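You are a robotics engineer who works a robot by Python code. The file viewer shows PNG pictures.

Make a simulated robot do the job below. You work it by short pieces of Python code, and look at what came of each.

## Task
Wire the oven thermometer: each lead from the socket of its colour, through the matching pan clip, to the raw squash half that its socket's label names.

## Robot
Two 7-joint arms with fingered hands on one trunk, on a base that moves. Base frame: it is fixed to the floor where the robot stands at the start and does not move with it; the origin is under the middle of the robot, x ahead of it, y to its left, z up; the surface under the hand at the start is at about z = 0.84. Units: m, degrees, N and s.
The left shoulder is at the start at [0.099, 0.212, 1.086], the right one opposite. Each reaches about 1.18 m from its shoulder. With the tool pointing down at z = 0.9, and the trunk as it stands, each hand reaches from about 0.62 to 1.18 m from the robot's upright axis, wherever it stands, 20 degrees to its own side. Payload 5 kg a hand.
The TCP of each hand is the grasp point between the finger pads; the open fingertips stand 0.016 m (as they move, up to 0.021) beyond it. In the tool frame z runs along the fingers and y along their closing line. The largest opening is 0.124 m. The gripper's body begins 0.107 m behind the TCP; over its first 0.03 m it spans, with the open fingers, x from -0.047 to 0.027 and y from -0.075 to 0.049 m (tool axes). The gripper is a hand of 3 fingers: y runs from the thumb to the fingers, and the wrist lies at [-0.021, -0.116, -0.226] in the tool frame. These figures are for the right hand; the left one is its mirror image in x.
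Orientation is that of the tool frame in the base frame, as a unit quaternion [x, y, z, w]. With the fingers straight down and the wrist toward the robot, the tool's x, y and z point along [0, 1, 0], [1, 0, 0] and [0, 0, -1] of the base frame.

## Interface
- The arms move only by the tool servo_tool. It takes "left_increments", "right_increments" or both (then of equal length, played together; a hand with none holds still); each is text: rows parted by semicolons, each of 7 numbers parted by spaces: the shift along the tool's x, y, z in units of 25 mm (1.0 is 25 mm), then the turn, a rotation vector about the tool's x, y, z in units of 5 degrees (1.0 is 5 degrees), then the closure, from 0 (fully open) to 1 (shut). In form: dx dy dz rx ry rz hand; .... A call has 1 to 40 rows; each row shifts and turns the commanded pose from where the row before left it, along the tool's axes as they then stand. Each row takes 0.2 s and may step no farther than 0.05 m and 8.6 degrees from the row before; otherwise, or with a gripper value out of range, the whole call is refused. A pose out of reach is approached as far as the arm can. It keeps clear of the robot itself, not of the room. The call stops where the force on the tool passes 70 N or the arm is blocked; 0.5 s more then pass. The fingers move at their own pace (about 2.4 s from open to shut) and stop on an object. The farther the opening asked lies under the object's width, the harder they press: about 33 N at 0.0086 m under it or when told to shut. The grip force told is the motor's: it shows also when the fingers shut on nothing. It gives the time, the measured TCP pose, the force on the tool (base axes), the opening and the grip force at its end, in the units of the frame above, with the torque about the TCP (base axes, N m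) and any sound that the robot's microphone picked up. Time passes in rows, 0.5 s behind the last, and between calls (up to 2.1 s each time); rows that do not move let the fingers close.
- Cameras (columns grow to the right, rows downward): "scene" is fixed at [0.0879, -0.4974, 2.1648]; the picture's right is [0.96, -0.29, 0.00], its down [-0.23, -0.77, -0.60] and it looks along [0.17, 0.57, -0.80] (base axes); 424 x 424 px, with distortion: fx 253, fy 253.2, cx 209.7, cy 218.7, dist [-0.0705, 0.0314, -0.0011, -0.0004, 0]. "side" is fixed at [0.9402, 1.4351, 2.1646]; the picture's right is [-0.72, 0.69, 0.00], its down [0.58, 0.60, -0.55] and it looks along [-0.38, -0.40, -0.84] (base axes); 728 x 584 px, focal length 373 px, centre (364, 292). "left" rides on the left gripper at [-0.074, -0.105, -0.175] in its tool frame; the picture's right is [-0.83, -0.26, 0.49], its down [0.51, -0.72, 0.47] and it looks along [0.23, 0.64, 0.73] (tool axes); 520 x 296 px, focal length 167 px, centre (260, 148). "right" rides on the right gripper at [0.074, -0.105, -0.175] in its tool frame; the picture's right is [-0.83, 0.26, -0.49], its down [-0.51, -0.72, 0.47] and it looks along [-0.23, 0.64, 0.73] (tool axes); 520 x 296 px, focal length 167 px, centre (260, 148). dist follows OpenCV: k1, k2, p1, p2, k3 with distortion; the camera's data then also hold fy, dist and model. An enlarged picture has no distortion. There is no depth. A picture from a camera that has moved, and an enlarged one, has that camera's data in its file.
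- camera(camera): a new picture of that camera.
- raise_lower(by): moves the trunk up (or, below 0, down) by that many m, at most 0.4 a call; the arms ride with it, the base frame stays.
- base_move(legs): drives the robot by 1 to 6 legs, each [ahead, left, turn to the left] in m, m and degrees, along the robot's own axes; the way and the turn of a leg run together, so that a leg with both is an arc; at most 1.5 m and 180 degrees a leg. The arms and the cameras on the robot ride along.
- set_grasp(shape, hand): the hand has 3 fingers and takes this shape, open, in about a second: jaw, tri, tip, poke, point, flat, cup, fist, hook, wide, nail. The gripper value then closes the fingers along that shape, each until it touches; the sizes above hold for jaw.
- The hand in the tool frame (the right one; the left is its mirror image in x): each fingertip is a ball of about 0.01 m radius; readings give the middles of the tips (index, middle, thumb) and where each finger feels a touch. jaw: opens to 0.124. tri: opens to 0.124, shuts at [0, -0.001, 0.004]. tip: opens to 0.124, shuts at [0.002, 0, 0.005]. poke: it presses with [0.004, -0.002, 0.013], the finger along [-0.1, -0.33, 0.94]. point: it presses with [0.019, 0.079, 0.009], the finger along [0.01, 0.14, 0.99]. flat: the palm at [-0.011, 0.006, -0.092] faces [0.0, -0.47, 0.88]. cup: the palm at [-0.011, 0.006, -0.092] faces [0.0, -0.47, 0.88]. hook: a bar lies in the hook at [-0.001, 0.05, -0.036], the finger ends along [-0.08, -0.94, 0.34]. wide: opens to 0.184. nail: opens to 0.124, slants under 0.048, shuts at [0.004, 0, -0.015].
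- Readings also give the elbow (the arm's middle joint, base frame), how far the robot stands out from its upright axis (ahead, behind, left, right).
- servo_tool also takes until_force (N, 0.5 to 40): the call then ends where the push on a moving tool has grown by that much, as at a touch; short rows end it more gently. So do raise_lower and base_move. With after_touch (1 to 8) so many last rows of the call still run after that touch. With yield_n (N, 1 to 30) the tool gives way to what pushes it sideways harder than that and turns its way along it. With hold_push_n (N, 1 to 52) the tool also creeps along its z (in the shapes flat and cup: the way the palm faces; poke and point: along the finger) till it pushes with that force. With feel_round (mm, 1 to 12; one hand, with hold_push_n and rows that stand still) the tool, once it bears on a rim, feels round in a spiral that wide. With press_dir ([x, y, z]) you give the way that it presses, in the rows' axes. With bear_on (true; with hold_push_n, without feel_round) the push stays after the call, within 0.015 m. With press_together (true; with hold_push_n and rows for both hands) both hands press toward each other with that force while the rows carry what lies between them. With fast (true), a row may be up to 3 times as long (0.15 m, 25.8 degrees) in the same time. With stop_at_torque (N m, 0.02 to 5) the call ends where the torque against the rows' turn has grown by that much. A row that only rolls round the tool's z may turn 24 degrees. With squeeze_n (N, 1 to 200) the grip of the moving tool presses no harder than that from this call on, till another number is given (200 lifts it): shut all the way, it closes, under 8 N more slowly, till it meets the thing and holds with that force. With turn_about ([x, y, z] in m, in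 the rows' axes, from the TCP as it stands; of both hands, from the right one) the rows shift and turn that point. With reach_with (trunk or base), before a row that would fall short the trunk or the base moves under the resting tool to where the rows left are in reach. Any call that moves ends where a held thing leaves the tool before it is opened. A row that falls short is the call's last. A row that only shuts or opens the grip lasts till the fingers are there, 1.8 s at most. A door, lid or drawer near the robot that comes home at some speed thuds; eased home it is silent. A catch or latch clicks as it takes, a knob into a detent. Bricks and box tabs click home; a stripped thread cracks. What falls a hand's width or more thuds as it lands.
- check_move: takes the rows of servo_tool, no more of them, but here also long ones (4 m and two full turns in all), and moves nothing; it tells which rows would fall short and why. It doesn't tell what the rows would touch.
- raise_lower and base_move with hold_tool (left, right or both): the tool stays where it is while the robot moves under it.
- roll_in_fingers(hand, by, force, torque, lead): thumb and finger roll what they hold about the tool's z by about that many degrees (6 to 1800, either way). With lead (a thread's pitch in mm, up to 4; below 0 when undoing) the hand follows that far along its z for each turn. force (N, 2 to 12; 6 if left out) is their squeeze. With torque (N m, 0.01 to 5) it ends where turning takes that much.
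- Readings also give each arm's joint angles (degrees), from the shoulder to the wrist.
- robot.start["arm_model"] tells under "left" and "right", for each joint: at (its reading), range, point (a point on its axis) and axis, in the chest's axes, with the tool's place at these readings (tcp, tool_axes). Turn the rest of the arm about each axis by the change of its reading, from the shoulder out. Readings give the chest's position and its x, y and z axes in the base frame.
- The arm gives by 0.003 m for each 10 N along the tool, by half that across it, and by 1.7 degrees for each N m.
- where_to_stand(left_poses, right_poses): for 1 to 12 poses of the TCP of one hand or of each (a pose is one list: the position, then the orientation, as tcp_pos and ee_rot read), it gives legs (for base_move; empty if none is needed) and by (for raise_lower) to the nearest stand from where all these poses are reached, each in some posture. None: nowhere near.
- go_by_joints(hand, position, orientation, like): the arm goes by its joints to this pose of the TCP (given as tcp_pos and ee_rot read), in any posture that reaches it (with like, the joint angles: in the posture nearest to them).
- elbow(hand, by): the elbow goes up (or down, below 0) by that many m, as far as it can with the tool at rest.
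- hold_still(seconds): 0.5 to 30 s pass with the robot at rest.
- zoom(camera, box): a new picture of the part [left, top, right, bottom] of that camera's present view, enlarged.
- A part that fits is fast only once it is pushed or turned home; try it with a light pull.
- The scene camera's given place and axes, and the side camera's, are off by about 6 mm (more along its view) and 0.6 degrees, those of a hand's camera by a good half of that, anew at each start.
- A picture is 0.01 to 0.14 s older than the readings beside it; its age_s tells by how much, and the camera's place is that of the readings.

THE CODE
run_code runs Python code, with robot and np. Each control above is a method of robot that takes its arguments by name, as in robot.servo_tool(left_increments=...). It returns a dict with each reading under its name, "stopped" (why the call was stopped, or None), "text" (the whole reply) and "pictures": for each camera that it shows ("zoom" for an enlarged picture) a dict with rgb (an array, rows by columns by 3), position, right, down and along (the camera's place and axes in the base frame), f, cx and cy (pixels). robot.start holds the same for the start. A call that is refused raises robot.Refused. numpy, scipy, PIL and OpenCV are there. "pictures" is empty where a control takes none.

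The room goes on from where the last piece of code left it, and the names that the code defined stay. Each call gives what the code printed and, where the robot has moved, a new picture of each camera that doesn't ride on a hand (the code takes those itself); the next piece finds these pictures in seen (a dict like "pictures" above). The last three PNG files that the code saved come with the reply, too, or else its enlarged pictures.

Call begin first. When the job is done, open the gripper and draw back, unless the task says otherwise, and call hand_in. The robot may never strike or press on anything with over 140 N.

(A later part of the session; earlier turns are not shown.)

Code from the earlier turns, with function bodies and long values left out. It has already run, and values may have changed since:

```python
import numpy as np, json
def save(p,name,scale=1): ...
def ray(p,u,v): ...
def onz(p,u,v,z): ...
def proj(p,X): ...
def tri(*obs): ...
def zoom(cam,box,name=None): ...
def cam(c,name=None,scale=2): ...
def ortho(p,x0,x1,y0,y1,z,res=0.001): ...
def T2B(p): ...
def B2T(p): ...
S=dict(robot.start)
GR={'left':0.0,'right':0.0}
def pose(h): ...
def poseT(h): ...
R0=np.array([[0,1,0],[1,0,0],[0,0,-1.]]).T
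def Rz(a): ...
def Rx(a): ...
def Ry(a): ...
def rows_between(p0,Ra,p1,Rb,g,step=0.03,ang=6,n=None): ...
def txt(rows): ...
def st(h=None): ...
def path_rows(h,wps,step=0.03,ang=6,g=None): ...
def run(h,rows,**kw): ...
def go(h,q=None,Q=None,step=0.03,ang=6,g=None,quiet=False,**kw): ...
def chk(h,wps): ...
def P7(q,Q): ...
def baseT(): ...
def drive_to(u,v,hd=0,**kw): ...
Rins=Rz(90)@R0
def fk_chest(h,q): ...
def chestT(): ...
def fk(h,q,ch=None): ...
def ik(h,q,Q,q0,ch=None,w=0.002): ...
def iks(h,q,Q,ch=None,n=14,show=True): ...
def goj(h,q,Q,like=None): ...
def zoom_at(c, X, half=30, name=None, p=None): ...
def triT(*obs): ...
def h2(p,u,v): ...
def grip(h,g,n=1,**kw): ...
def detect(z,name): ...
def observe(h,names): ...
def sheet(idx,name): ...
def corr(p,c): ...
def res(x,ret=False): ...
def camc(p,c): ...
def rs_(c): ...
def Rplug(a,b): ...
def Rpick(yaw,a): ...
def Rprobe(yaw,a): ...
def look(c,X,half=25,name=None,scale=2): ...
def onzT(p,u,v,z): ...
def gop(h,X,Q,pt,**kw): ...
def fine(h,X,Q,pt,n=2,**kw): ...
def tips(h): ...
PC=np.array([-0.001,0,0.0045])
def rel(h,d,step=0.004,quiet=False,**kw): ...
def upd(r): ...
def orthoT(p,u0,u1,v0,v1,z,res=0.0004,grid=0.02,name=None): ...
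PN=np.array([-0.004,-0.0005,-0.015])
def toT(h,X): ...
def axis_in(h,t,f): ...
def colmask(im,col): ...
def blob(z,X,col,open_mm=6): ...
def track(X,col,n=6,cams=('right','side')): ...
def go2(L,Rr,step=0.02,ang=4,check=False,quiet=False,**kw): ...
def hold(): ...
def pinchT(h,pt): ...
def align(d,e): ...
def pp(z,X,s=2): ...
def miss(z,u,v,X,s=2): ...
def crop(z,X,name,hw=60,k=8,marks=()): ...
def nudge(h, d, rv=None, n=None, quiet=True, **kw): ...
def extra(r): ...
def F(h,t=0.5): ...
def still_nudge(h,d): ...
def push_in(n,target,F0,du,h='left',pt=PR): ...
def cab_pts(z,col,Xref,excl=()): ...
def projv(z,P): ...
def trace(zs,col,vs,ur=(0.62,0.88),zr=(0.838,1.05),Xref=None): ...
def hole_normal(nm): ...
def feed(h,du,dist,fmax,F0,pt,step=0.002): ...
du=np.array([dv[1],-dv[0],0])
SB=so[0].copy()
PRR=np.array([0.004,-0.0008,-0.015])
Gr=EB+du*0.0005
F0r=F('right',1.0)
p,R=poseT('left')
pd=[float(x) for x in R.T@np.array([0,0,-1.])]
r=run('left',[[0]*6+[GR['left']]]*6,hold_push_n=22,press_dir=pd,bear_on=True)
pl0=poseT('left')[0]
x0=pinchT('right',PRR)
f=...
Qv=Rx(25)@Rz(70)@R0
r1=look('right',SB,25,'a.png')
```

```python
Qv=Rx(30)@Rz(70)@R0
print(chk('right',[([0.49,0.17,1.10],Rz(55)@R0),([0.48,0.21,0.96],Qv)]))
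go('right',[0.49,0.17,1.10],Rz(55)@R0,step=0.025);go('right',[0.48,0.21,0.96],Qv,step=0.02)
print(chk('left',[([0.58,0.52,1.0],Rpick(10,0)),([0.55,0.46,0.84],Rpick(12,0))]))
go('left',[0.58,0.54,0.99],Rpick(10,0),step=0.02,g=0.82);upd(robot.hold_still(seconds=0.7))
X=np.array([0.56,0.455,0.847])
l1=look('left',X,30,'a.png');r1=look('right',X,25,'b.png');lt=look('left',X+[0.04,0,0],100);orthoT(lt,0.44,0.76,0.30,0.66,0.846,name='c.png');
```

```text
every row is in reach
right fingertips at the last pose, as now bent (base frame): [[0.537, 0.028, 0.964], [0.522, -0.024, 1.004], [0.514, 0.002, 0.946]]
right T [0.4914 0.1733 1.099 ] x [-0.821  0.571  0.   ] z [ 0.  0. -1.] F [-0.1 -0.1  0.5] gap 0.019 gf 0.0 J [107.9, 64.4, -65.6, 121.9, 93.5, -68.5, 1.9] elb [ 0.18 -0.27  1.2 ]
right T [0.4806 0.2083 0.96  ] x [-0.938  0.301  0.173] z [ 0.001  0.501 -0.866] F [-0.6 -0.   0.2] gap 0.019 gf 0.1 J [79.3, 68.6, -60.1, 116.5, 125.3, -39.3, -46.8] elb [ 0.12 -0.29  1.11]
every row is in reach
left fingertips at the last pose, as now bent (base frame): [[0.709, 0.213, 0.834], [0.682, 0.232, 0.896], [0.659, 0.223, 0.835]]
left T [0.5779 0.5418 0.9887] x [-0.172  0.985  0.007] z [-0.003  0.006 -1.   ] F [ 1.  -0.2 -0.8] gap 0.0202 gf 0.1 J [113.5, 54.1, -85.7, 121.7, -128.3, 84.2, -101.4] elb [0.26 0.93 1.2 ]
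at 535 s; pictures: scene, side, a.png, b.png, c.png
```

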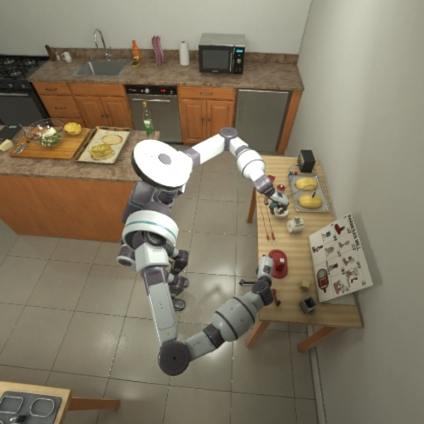

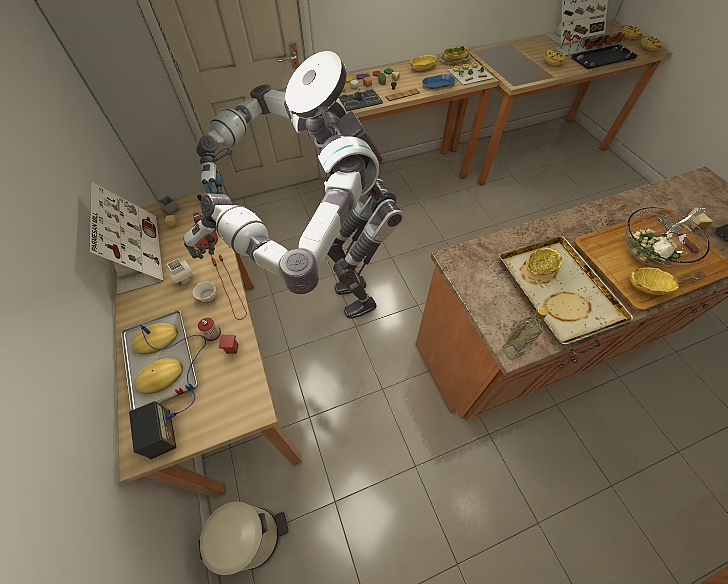

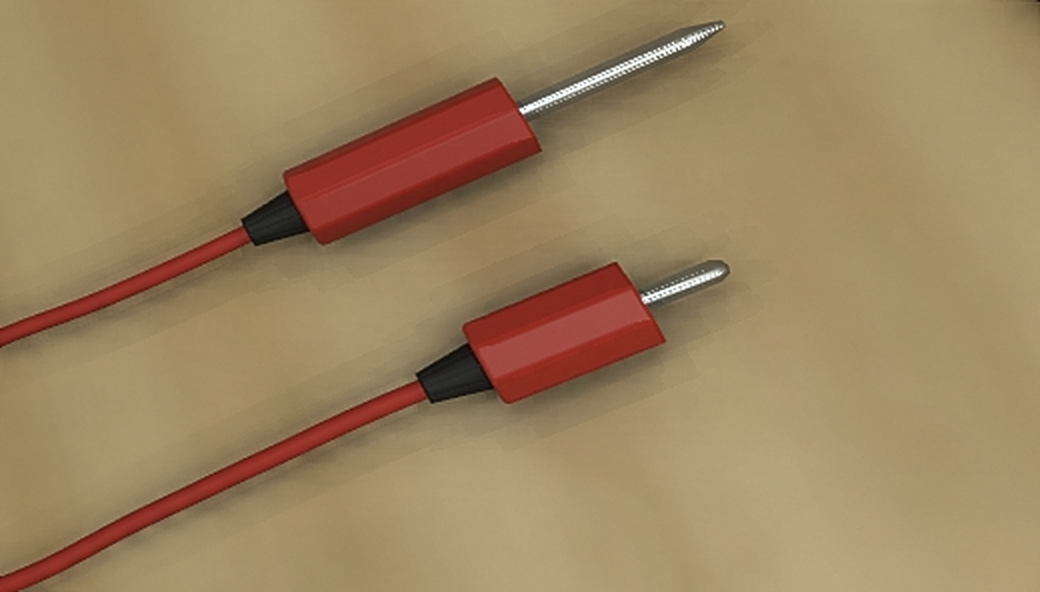

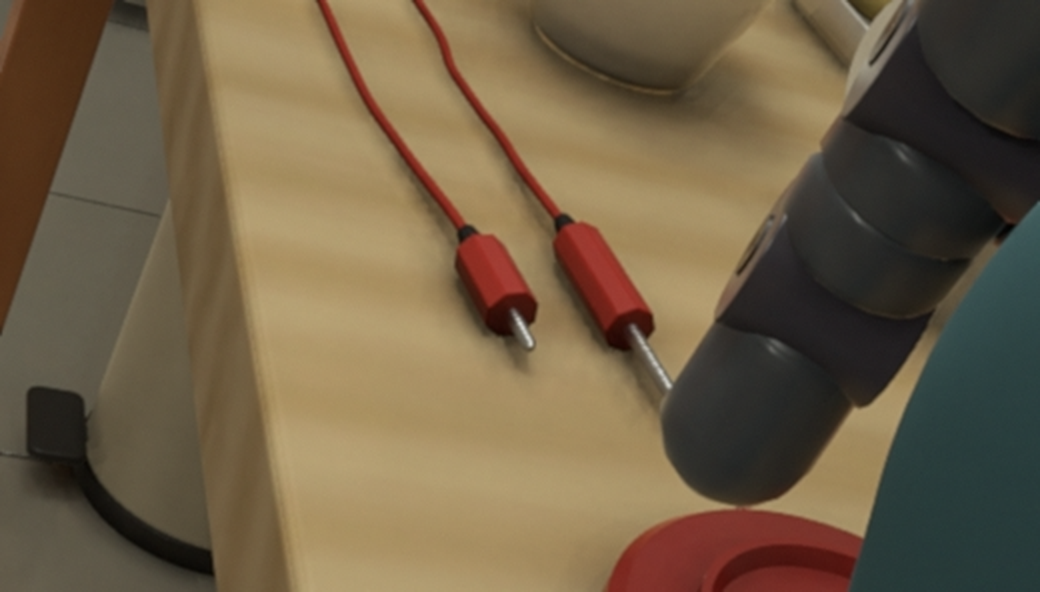

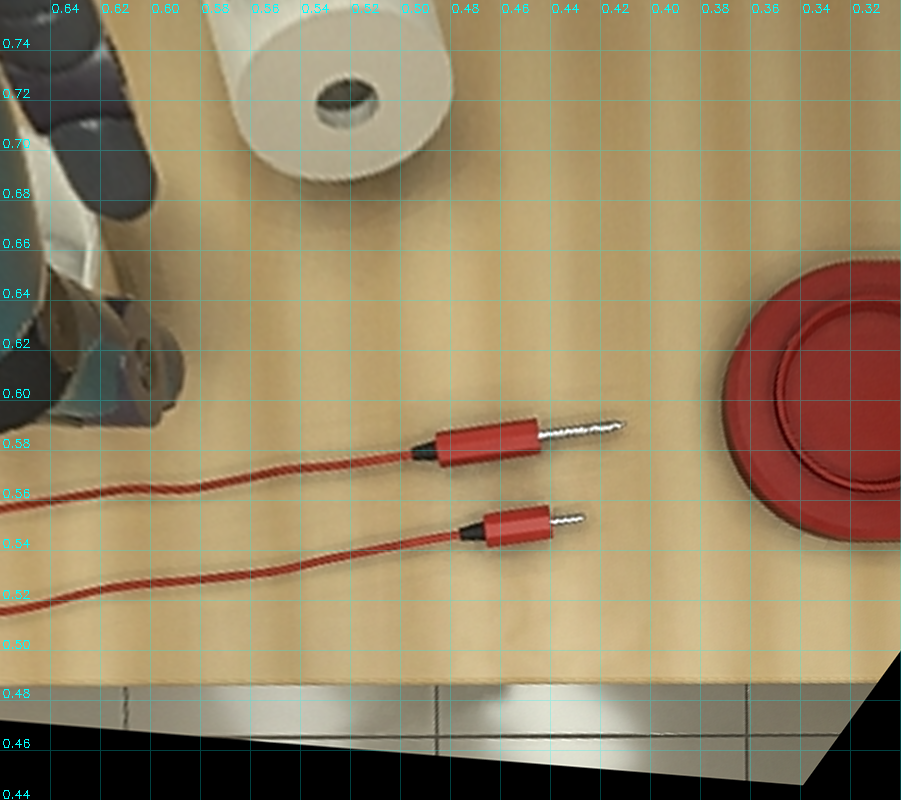

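```python
t=triT(h2(l1,730,267),h2(r1,531,347));f=triT(h2(l1,638,300),h2(r1,511,314));b=triT(h2(l1,422,388),h2(r1,465,232));print(t,f,b)
ax=b[0]-t[0];ax[2]=0;ax/=np.linalg.norm(ax);nn=np.array([ax[1],-ax[0],0]);ang=np.degrees(np.arctan2(ax[0],ax[1]));print(ang)
G=f[0]+0.016*ax;G[2]=0.8525;print(G)
RP0=Rpick(-ang+3,0)@Rx(-2)
Gp=G+0.008*ax-0.003*nn
gop('left',Gp+[0,0,0.09],RP0,PC,step=0.02)
gop('left',Gp+[0,0,0.03],RP0,PC,step=0.01);upd(robot.hold_still(seconds=0.5))
gop('left',Gp+[0,0,0.0015],RP0,PC,step=0.004,until_force=3)
print((tips('left')-G)@np.array([ax,nn,[0,0,1]]).T)
l1=look('left',G+0.01*nn,35,'a.png')
p,R=poseT('left');rows=[]
for g in np.linspace(0.82,0.58,9)[1:]:
    rows.append(list(R.T@(0.017/8*nn)/0.025)+[0,0,0,float(g)])
r=run('left',rows+[[0]*6+[0.58]]*2);st('left')
print((tips('left')-G)@np.array([ax,nn,[0,0,1]]).T,S['left_touch'])
l1=look('left',G+0.03*nn,40,'b.png');r1=look('right',G+0.02*nn,25,'c.png')
```

```text
(array([0.552 , 0.4259, 0.8509]), [0.0004, 0.0004]) (array([0.5504, 0.4401, 0.8504]), [0.0002, 0.0002]) (array([0.5453, 0.4757, 0.8506]), [0.0003, 0.0003])
-7.681183542563184
[0.5483 0.4559 0.8525]
left T [0.546  0.4652 0.9479] x [-0.186  0.983 -0.001] z [ 0.035  0.006 -0.999] F [ 0.4  0.3 -0.4] gap 0.0202 gf 0.1 J [109.6, 46.2, -88.6, 125.3, -136.4, 89.6, -89.8] elb [0.3  0.89 1.18]
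left T [0.5438 0.4649 0.8865] x [-0.187  0.982 -0.001] z [ 0.032  0.005 -0.999] F [0.5 0.3 0.2] gap 0.0202 gf 0.0 J [105.9, 45.8, -92.2, 124.2, -142.3, 86.7, -87.4] elb [0.3  0.89 1.15]
left T [0.5451 0.4632 0.8579] x [-0.187  0.982 -0.001] z [ 0.032  0.005 -0.999] F [-0.   1.1  0. ] gap 0.0202 gf 0.1 J [103.8, 45.3, -93.4, 122.9, -145.1, 85.3, -86.6] elb [0.3  0.88 1.13]
[[ 0.0067  0.0192  0.0005]
 [ 0.0199 -0.0095  0.0608]
 [ 0.0063 -0.0247  0.0009]]
left T [0.5604 0.4656 0.8583] x [-0.187  0.982 -0.001] z [ 0.032  0.005 -0.999] F [0.9 0.2 0. ] gap 0.0512 gf 0.0 J [104.0, 45.0, -93.1, 120.8, -144.5, 83.9, -88.0] elb [0.3  0.88 1.14]
[[ 0.0094  0.0482  0.0015]
 [ 0.0202  0.0059  0.0612]
 [ 0.0064 -0.0224  0.0018]] None
at 543 s; pictures: scene, side, a.png, b.png, c.png
```

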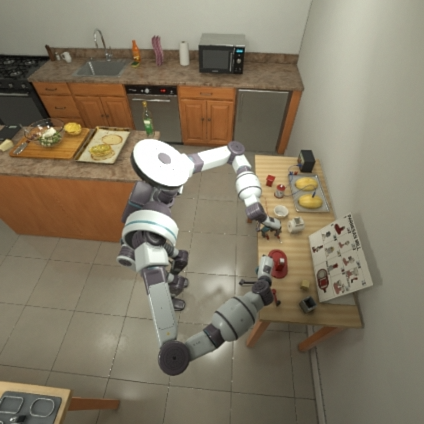

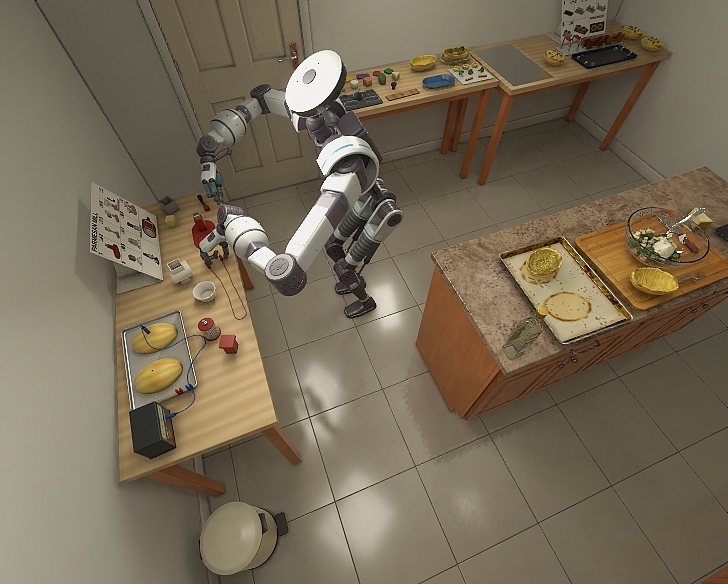

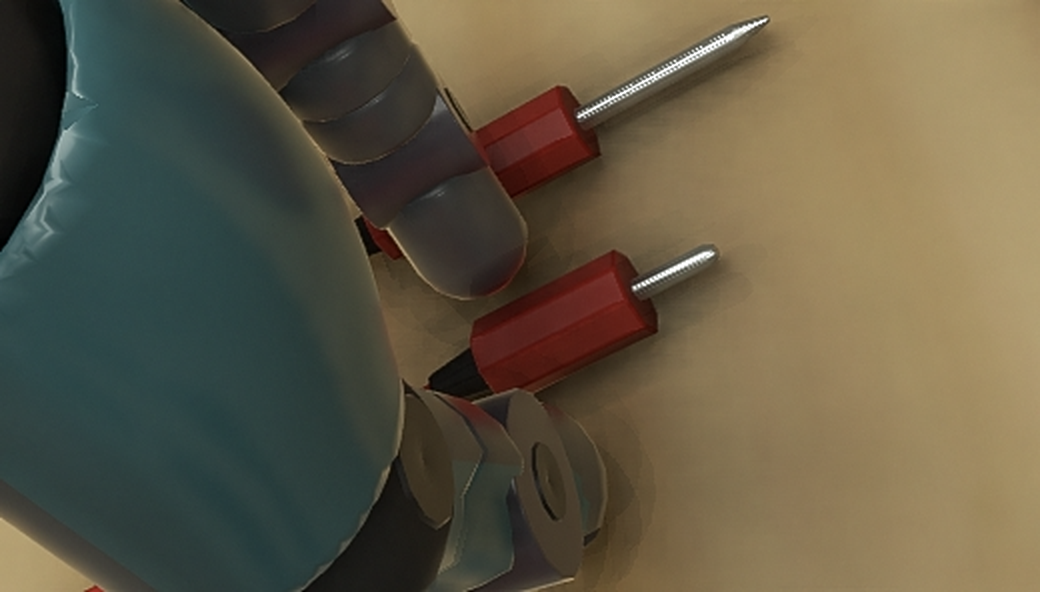

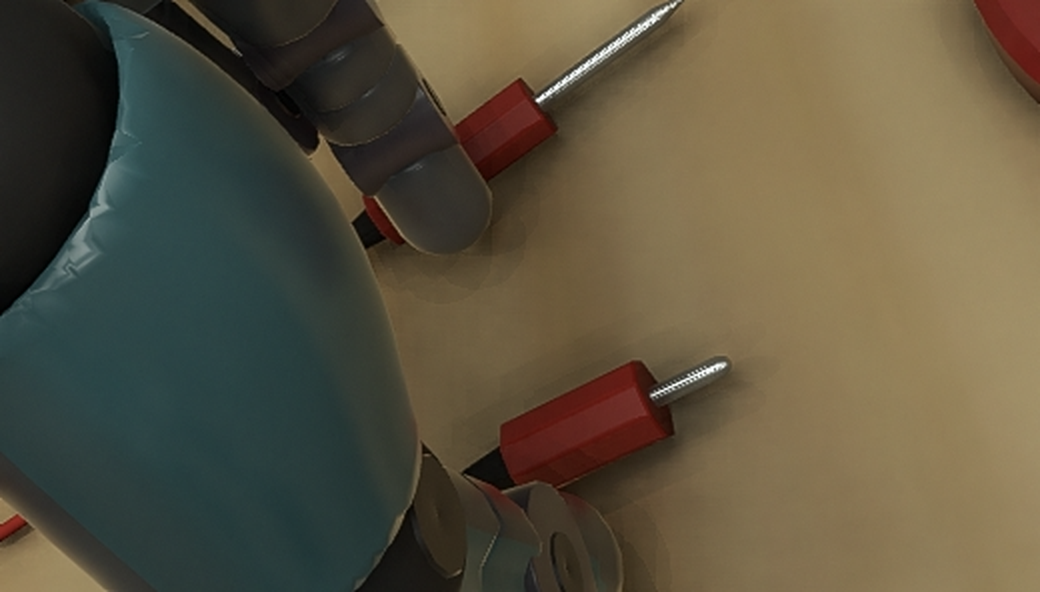

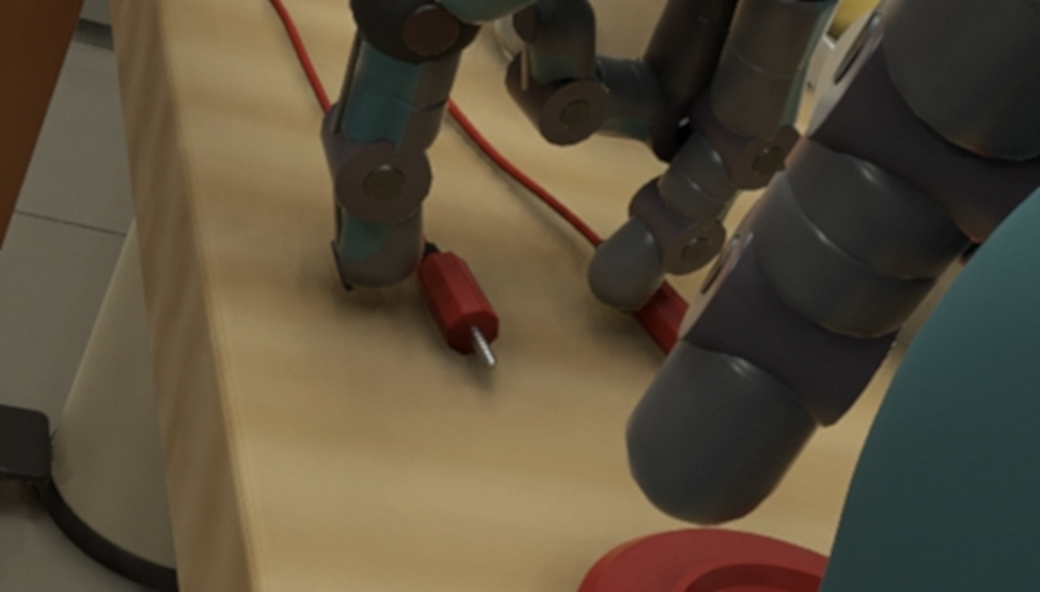

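```python
import inspect
print(GR, G, ang, PN, PC)
st()
```

```text
{'left': 0.58, 'right': 0.85} [0.5483 0.4559 0.8525] -7.681183542563184 [-0.004  -0.0005 -0.015 ] [-0.001   0.      0.0045]
left T [0.5604 0.4656 0.8583] x [-0.187  0.982 -0.001] z [ 0.032  0.005 -0.999] F [0.9 0.2 0. ] gap 0.0512 gf 0.0 J [104.0, 45.0, -93.1, 120.8, -144.5, 83.9, -88.0] elb [0.3  0.88 1.14]
right T [0.4804 0.2085 0.9599] x [-0.938  0.301  0.173] z [ 0.001  0.499 -0.867] F [1.2 0.5 0.3] gap 0.019 gf 0.0 J [79.0, 68.5, -60.3, 116.3, 125.2, -39.3, -46.9] elb [ 0.12 -0.29  1.11]
at 543 s; pictures: none, as the robot has not moved
```

```python
l=cam('left','l.png'); r=cam('right','r.png'); s=cam('side','s.png',1)
print(Rpick(0,0), Rplug(0,0), Rprobe(0,0), R0, Rins)
print(ax,nn)
```

```text
[[ 0.  1.  0.]
 [ 1.  0.  0.]
 [ 0.  0. -1.]] [[-1. -0.  0.]
 [-0.  1.  0.]
 [-0.  0. -1.]] [[ 0.  1.  0.]
 [ 0.  0.  1.]
 [ 1.  0. -0.]] [[ 0.  1.  0.]
 [ 1.  0.  0.]
 [ 0.  0. -1.]] [[-1.  0.  0.]
 [ 0.  1.  0.]
 [ 0.  0. -1.]]
[-0.1337  0.991   0.    ] [0.991  0.1337 0.    ]
at 543 s; pictures: l.png, r.png, s.png
```

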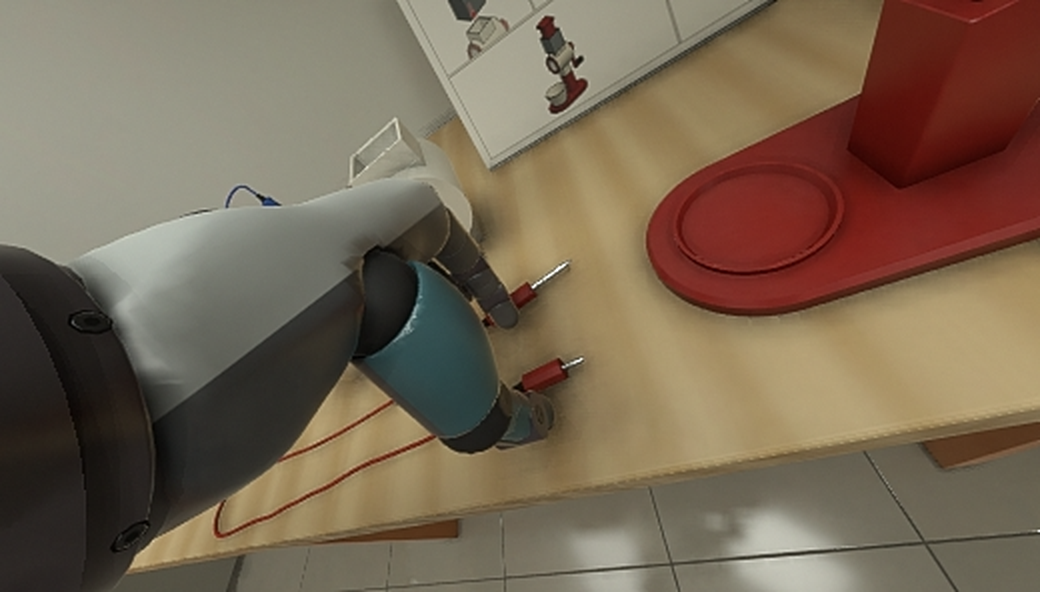

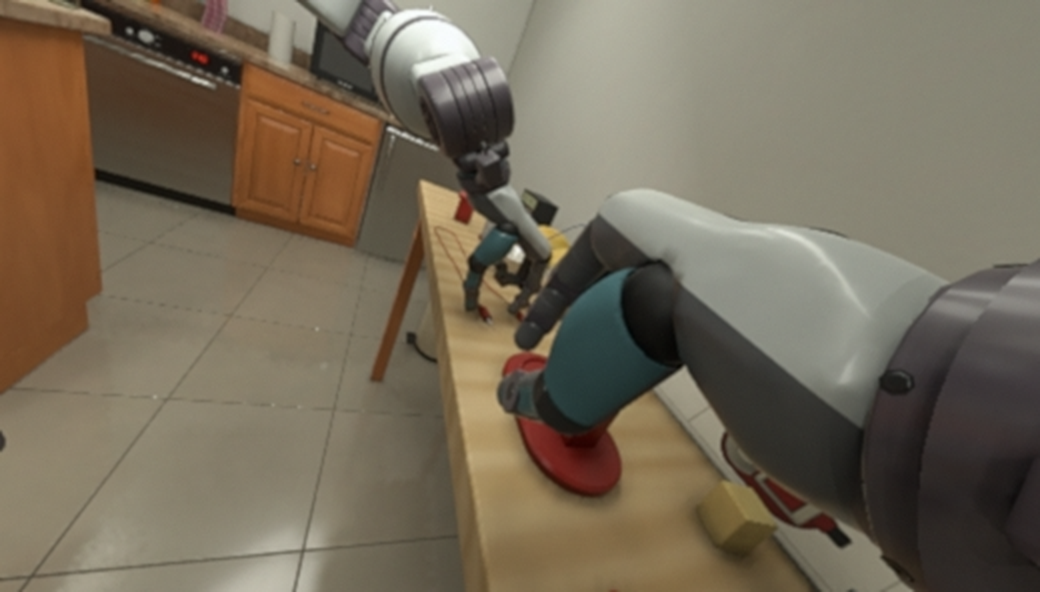

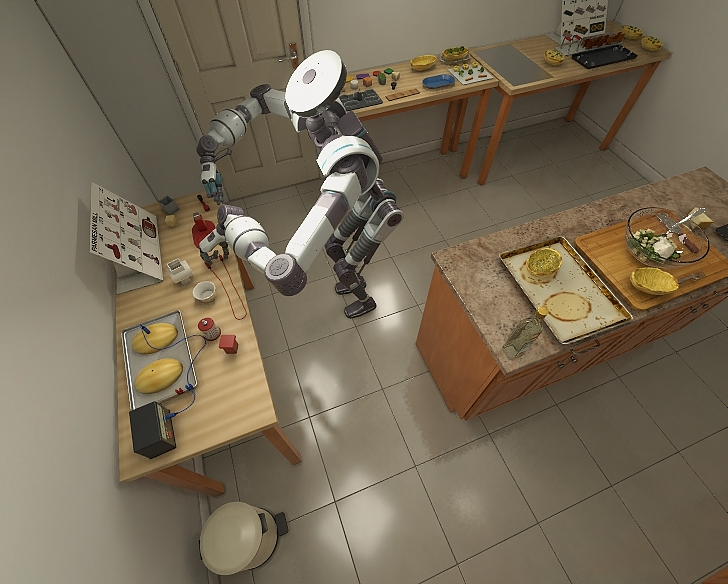

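```python
r=grip('left',0.70,3)
q,Q=poseT('left')
r=go('left',q+np.array([0,0,0.075]),Q,step=0.015)
r=robot.set_grasp(shape='nail',hand='left'); upd(r); GR['left']=0
r=grip('left',0.82,2)
st('left'); print(tips('left'))
RN=Rpick(-ang+2,0)@Rx(-1.5); PN=np.array([-0.004,-0.0005,-0.015])
r=gop('left',G+np.array([0,0,0.05]),RN,PN)
print(pinchT('left',PN), tips('left'))
zl=look('left',G,40,'zl.png'); zr=look('right',G+np.array([0,0,0.01]),25,'zr.png')
```

```text
left T [0.5599 0.4668 0.9327] x [-0.187  0.982 -0.001] z [ 0.035  0.006 -0.999] F [0.7 1.  0.3] gap 0.0366 gf 0.0 J [109.5, 46.0, -89.8, 123.5, -137.4, 87.6, -90.0] elb [0.3  0.88 1.17]
left T [0.5597 0.4668 0.9328] x [-0.187  0.982 -0.001] z [ 0.035  0.006 -0.999] F [0.4 0.1 0.2] gap 0.0239 gf 0.0 J [109.5, 46.0, -89.8, 123.5, -137.4, 87.6, -90.0] elb [0.3  0.88 1.17]
[[0.5805 0.4656 0.9486]
 [0.5503 0.4777 0.9895]
 [0.537  0.4596 0.9489]]
left T [0.5482 0.4584 0.8886] x [-0.17   0.985  0.002] z [ 0.029  0.007 -1.   ] F [ 0.4 -0.4 -0.9] gap 0.0236 gf 0.0 J [106.1, 45.3, -91.9, 123.3, -141.6, 85.9, -88.6] elb [0.3  0.88 1.15]
[0.5479 0.4543 0.9036] [[0.569  0.4568 0.9043]
 [0.5405 0.47   0.9441]
 [0.5274 0.4509 0.9041]]
at 550 s; pictures: scene, side, zl.png, zr.png
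```

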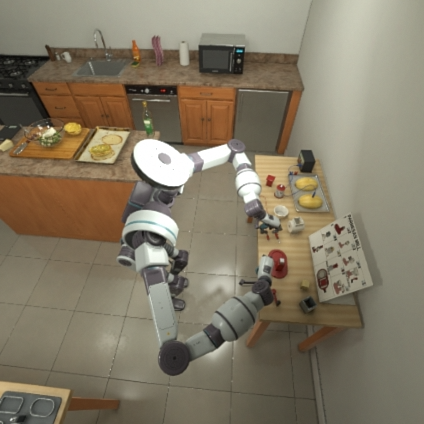

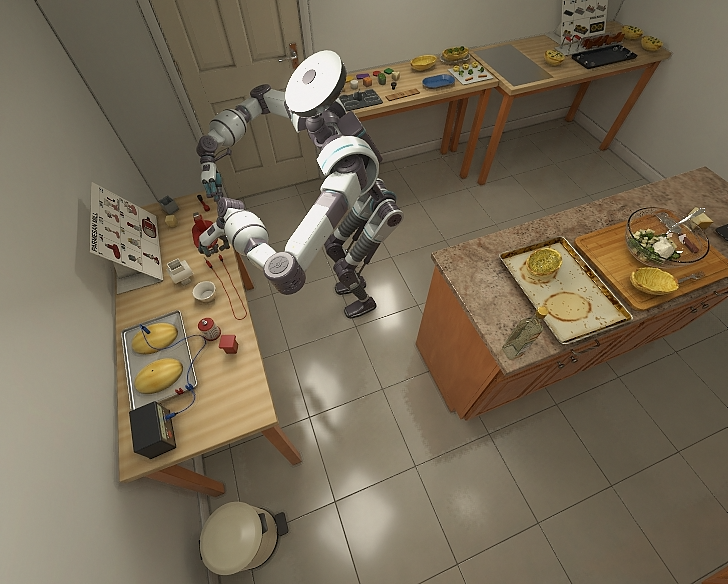

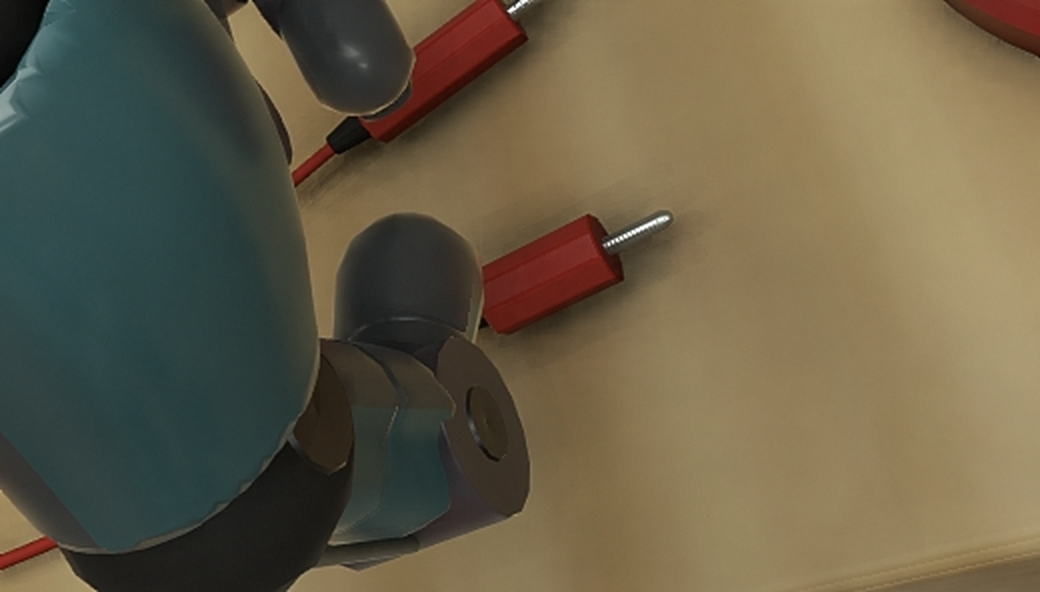

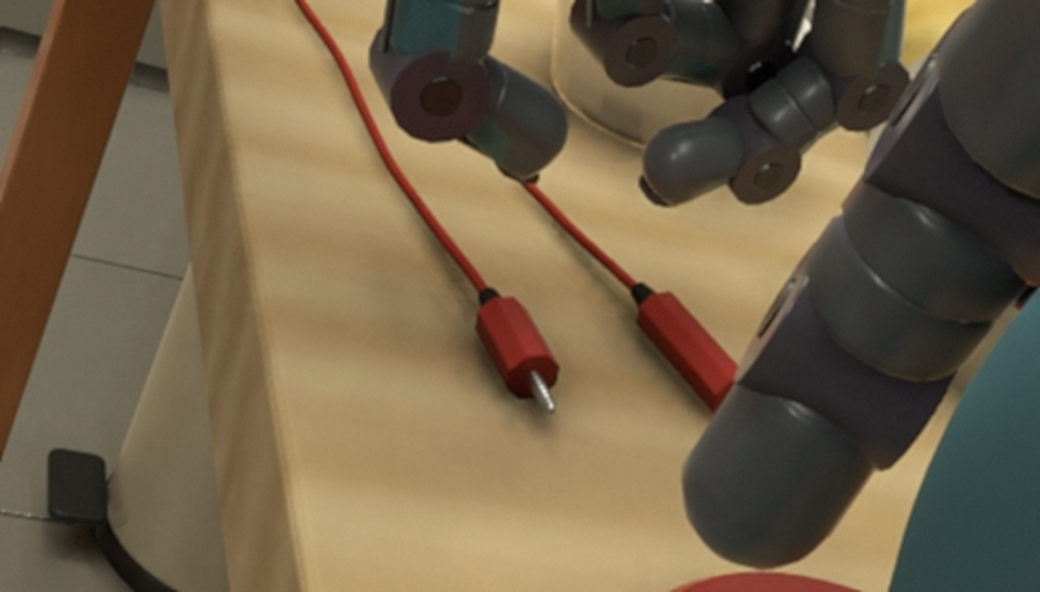

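```python
print(triT((zl,)+tuple(h2(zl,671,215))[1:] if False else h2(zl,671,215), h2(zr,551,409)))
print(triT(h2(zl,604,247), h2(zr,533,375)))
print(onzT(*h2(zl,604,247),0.848), onzT(*h2(zl,671,215),0.848))
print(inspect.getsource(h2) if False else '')
```

```text
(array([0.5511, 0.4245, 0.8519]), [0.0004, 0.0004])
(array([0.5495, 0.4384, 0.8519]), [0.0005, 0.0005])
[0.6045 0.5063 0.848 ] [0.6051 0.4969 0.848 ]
at 550 s; pictures: none, as the robot has not moved
```

```python
G=np.array([0.5480,0.4555,0.8525])
r=gop('left',G+np.array([0,0,0.018]),RN,PN,step=0.01)
print(pinchT('left',PN), tips('left'))
zl=look('left',G,30,'zl.png'); zr=look('right',G+np.array([0,0,0.005]),14,'zr.png')
```

```text
left T [0.549  0.4612 0.855 ] x [-0.172  0.985 -0.003] z [ 0.026  0.002 -1.   ] F [ 0.7 -0.2  0. ] gap 0.0236 gf 0.0 J [103.6, 45.1, -93.3, 122.0, -144.8, 84.0, -87.8] elb [0.3  0.88 1.13]
[0.5488 0.4571 0.87  ] [[0.5698 0.4597 0.8706]
 [0.5415 0.4731 0.9104]
 [0.5282 0.4538 0.8706]]
at 552 s; pictures: scene, side, zl.png, zr.png
```

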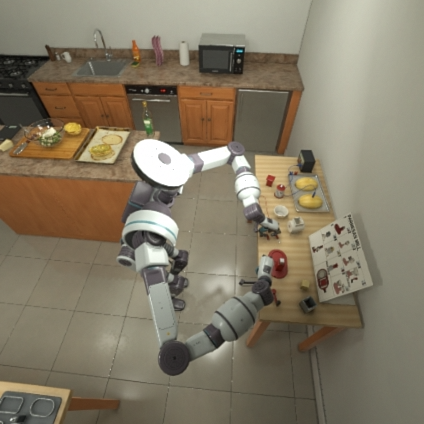

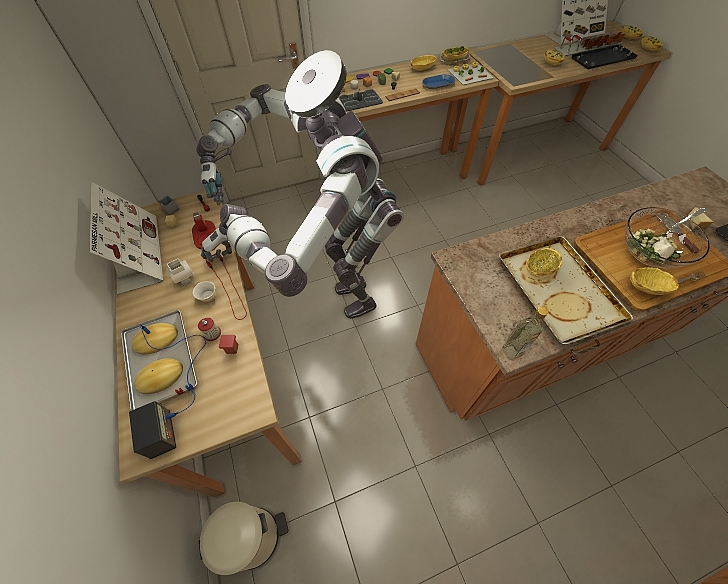

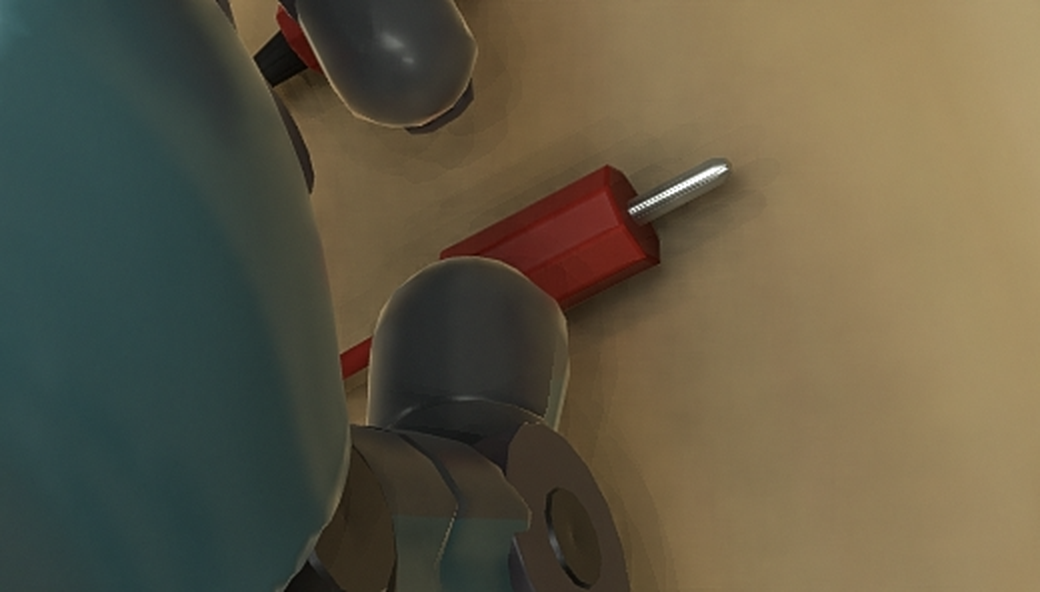

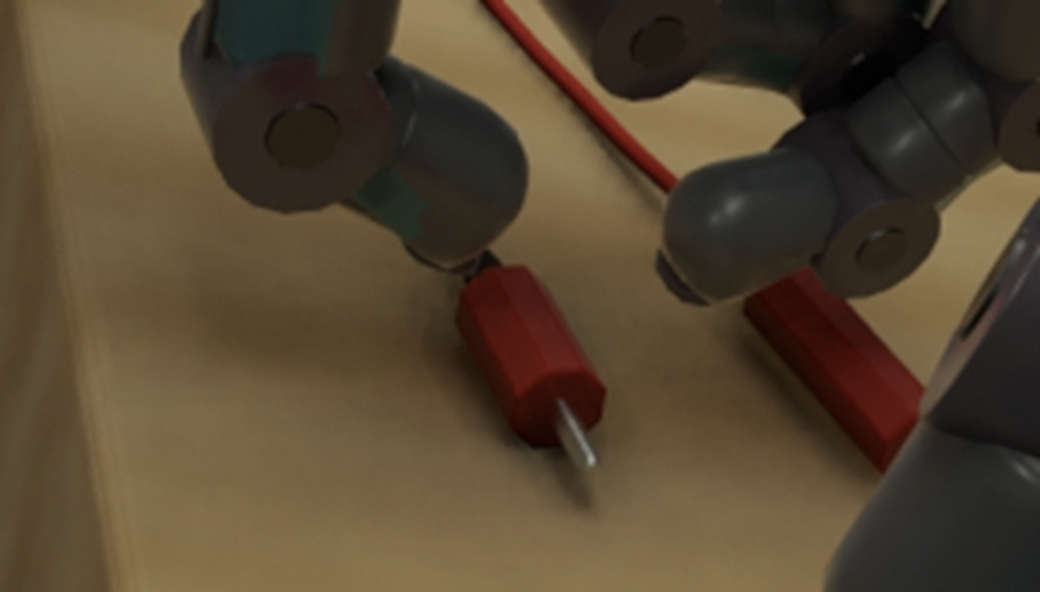

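```python
r=rel('left',np.array([0,-0.001,-0.025]),step=0.003,until_force=3)
print(r['stopped']); print(pinchT('left',PN), tips('left'))
zl=look('left',G,30,'zl.png'); zr=look('right',G+np.array([0,0,0.005]),14,'zr.png')
```

```text
STOPPED stopped in row 9 (left hand): the force on the tool changed by as much as was asked; the commanded pose now lies on the row's line, as far along as the tool got
left T [0.5496 0.4592 0.8341] x [-0.173  0.985  0.   ] z [ 0.028  0.005 -1.   ] F [-0.6  0.5  0.6] gap 0.0236 gf 0.1 J [102.1, 44.6, -94.0, 121.0, -146.7, 83.0, -87.3] elb [0.3  0.88 1.12]
stopped in row 9 (left hand): the force on the tool changed by as much as was asked; the commanded pose now lies on the row's line, as far along as the tool got
[0.5494 0.4551 0.8491] [[0.5704 0.4577 0.8498]
 [0.542  0.4709 0.8896]
 [0.5278 0.4522 0.8502]]
at 554 s; pictures: scene, side, zl.png, zr.png
```

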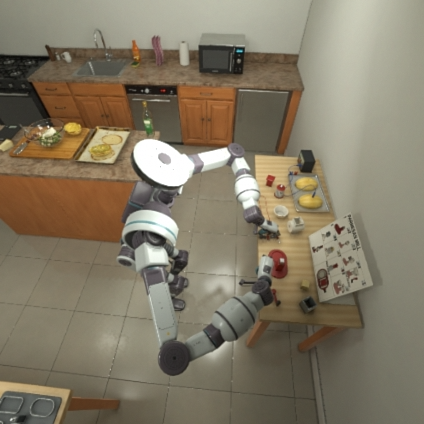

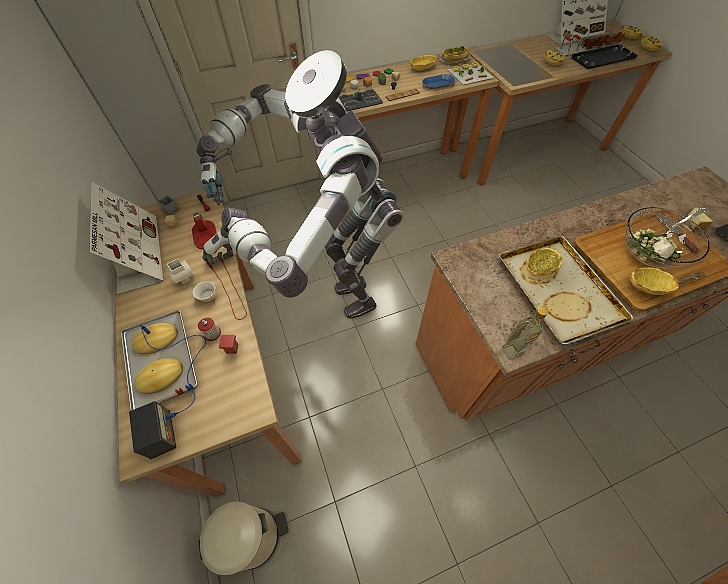

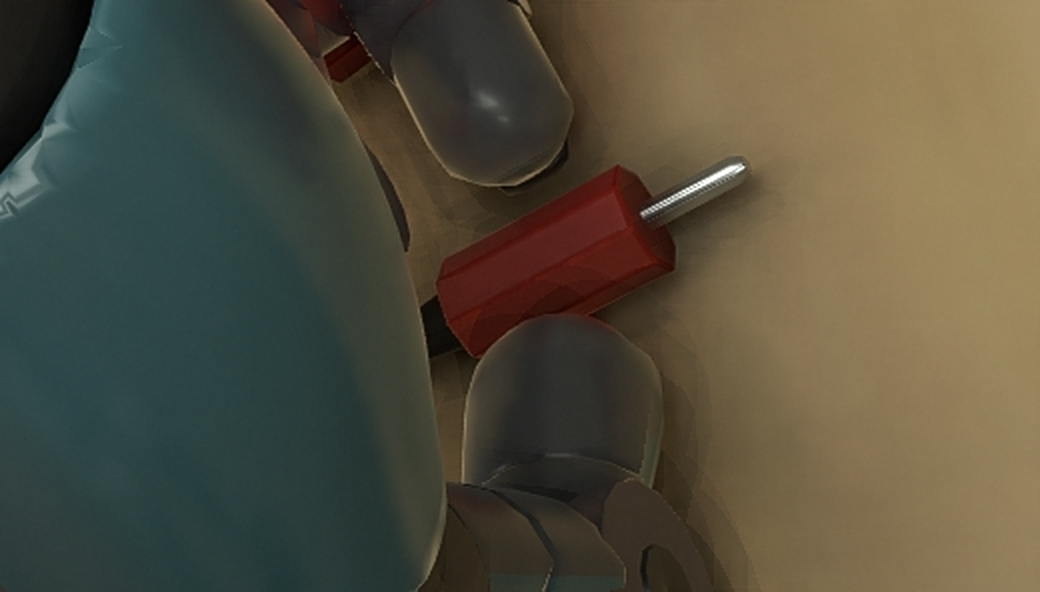

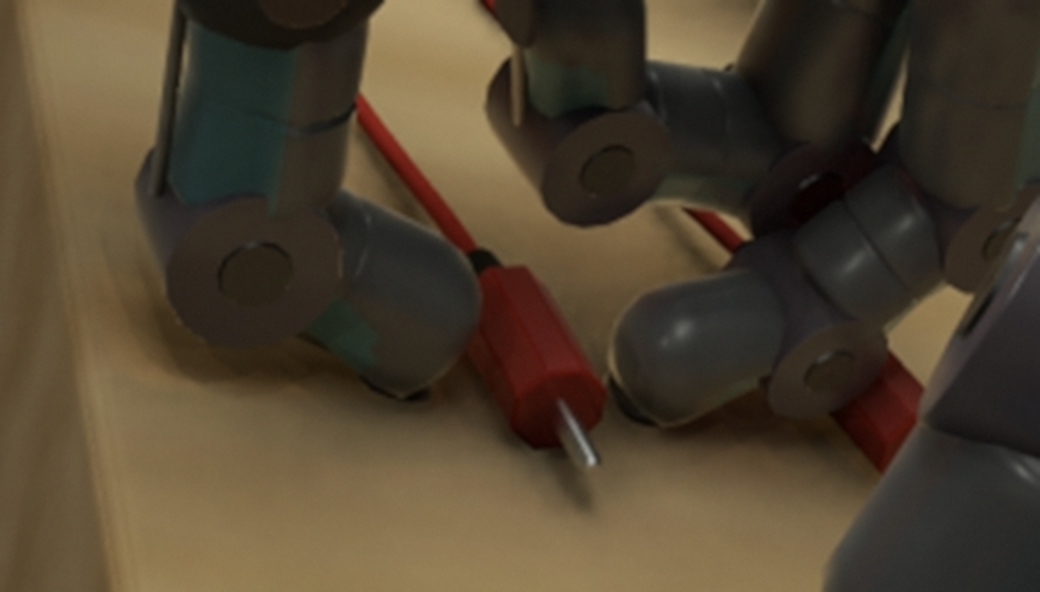

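```python
r=run('left',[[0]*6+[1.0]]*5,squeeze_n=5,hold_push_n=3); GR['left']=1.0
st('left'); print(tips('left'))
r=rel('left',np.array([0,0,0.032]),step=0.008)
st('left'); print(tips('left'))
P=pinchT('left',PN)
zl=look('left',P,30,'zl.png'); zr=look('right',P,14,'zr.png')
```

```text
left T [0.5495 0.4599 0.8338] x [-0.173  0.985  0.   ] z [ 0.028  0.005 -1.   ] F [ 0.7 -0.   2.2] gap 0.0093 gf 5.6 J [102.0, 44.7, -94.0, 120.9, -146.8, 82.9, -87.3] elb [0.3  0.88 1.12]
[[0.5635 0.4558 0.8493]
 [0.5405 0.4723 0.8992]
 [0.5325 0.4541 0.8508]]
left T [0.5487 0.4601 0.8646] x [-0.173  0.985  0.   ] z [ 0.028  0.005 -1.   ] F [ 0.1  0.4 -0.7] gap 0.0085 gf 4.8 J [104.0, 45.2, -92.4, 122.5, -144.0, 84.8, -88.2] elb [0.3  0.88 1.14]
left T [0.5487 0.4601 0.8646] x [-0.173  0.985  0.   ] z [ 0.028  0.005 -1.   ] F [ 0.1  0.4 -0.7] gap 0.0085 gf 4.8 J [104.0, 45.2, -92.4, 122.5, -144.0, 84.8, -88.2] elb [0.3  0.88 1.14]
[[0.5627 0.456  0.8801]
 [0.5404 0.4722 0.9335]
 [0.5316 0.4543 0.8816]]
at 557 s; pictures: scene, side, zl.png, zr.png
```

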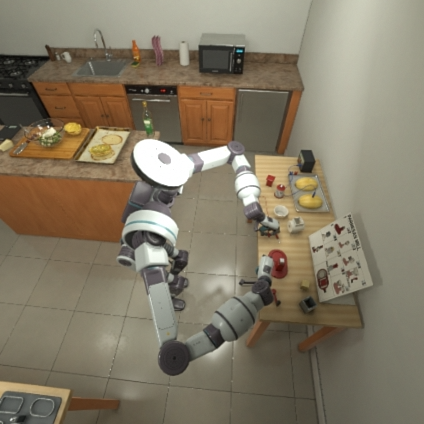

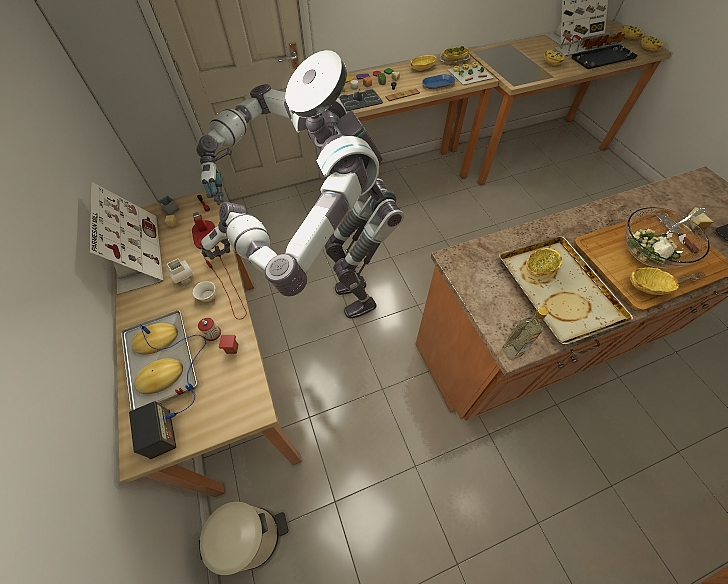

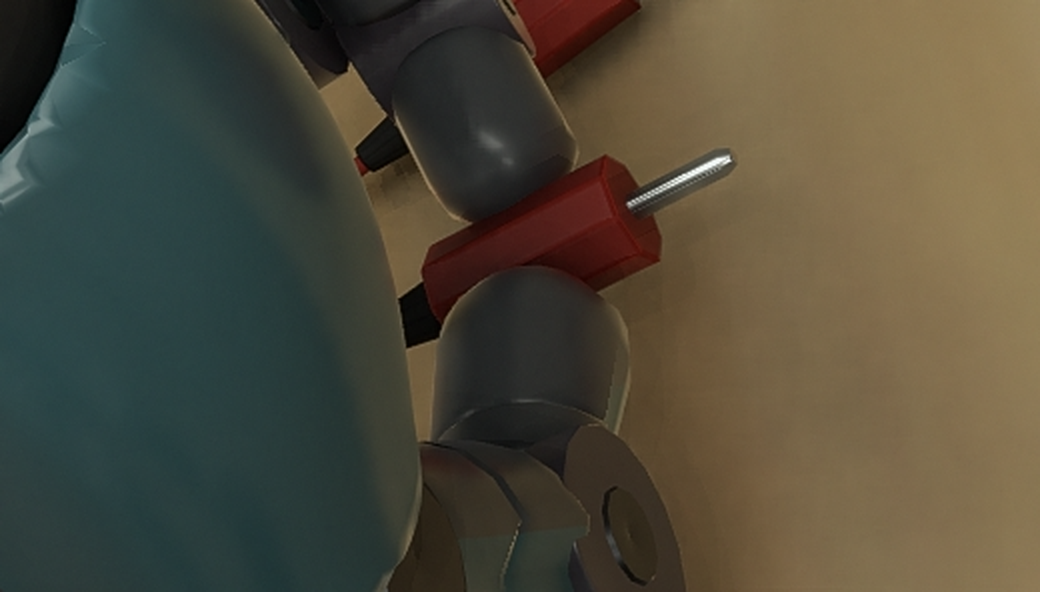

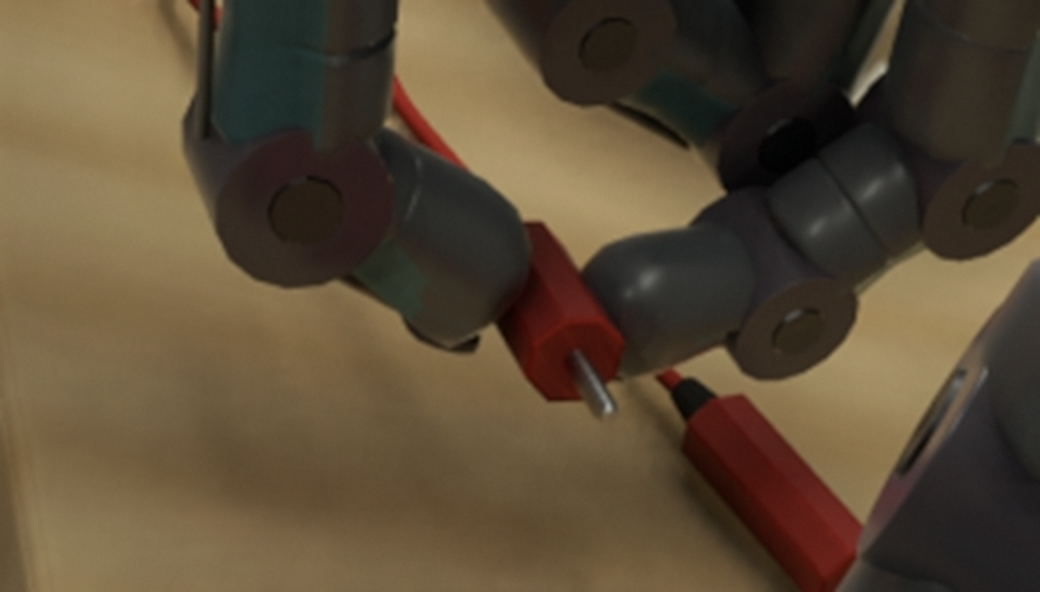

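```python
r=run('left',[[0]*6+[1.0]]*4,squeeze_n=12)
st('left'); print(tips('left'))
P=pinchT('left',PN)
zl=look('left',P,30,'zl.png'); zr=look('right',P,14,'zr.png')
```

```text
left T [0.5487 0.46   0.8644] x [-0.173  0.985  0.   ] z [ 0.028  0.005 -1.   ] F [ 0.5 -0.3 -1.6] gap 0.0059 gf 12.1 J [104.0, 45.2, -92.5, 122.4, -144.0, 84.8, -88.2] elb [0.3  0.88 1.14]
[[0.5618 0.4559 0.8796]
 [0.542  0.4717 0.9353]
 [0.533  0.4552 0.8799]]
at 558 s; pictures: scene, side, zl.png, zr.png
```

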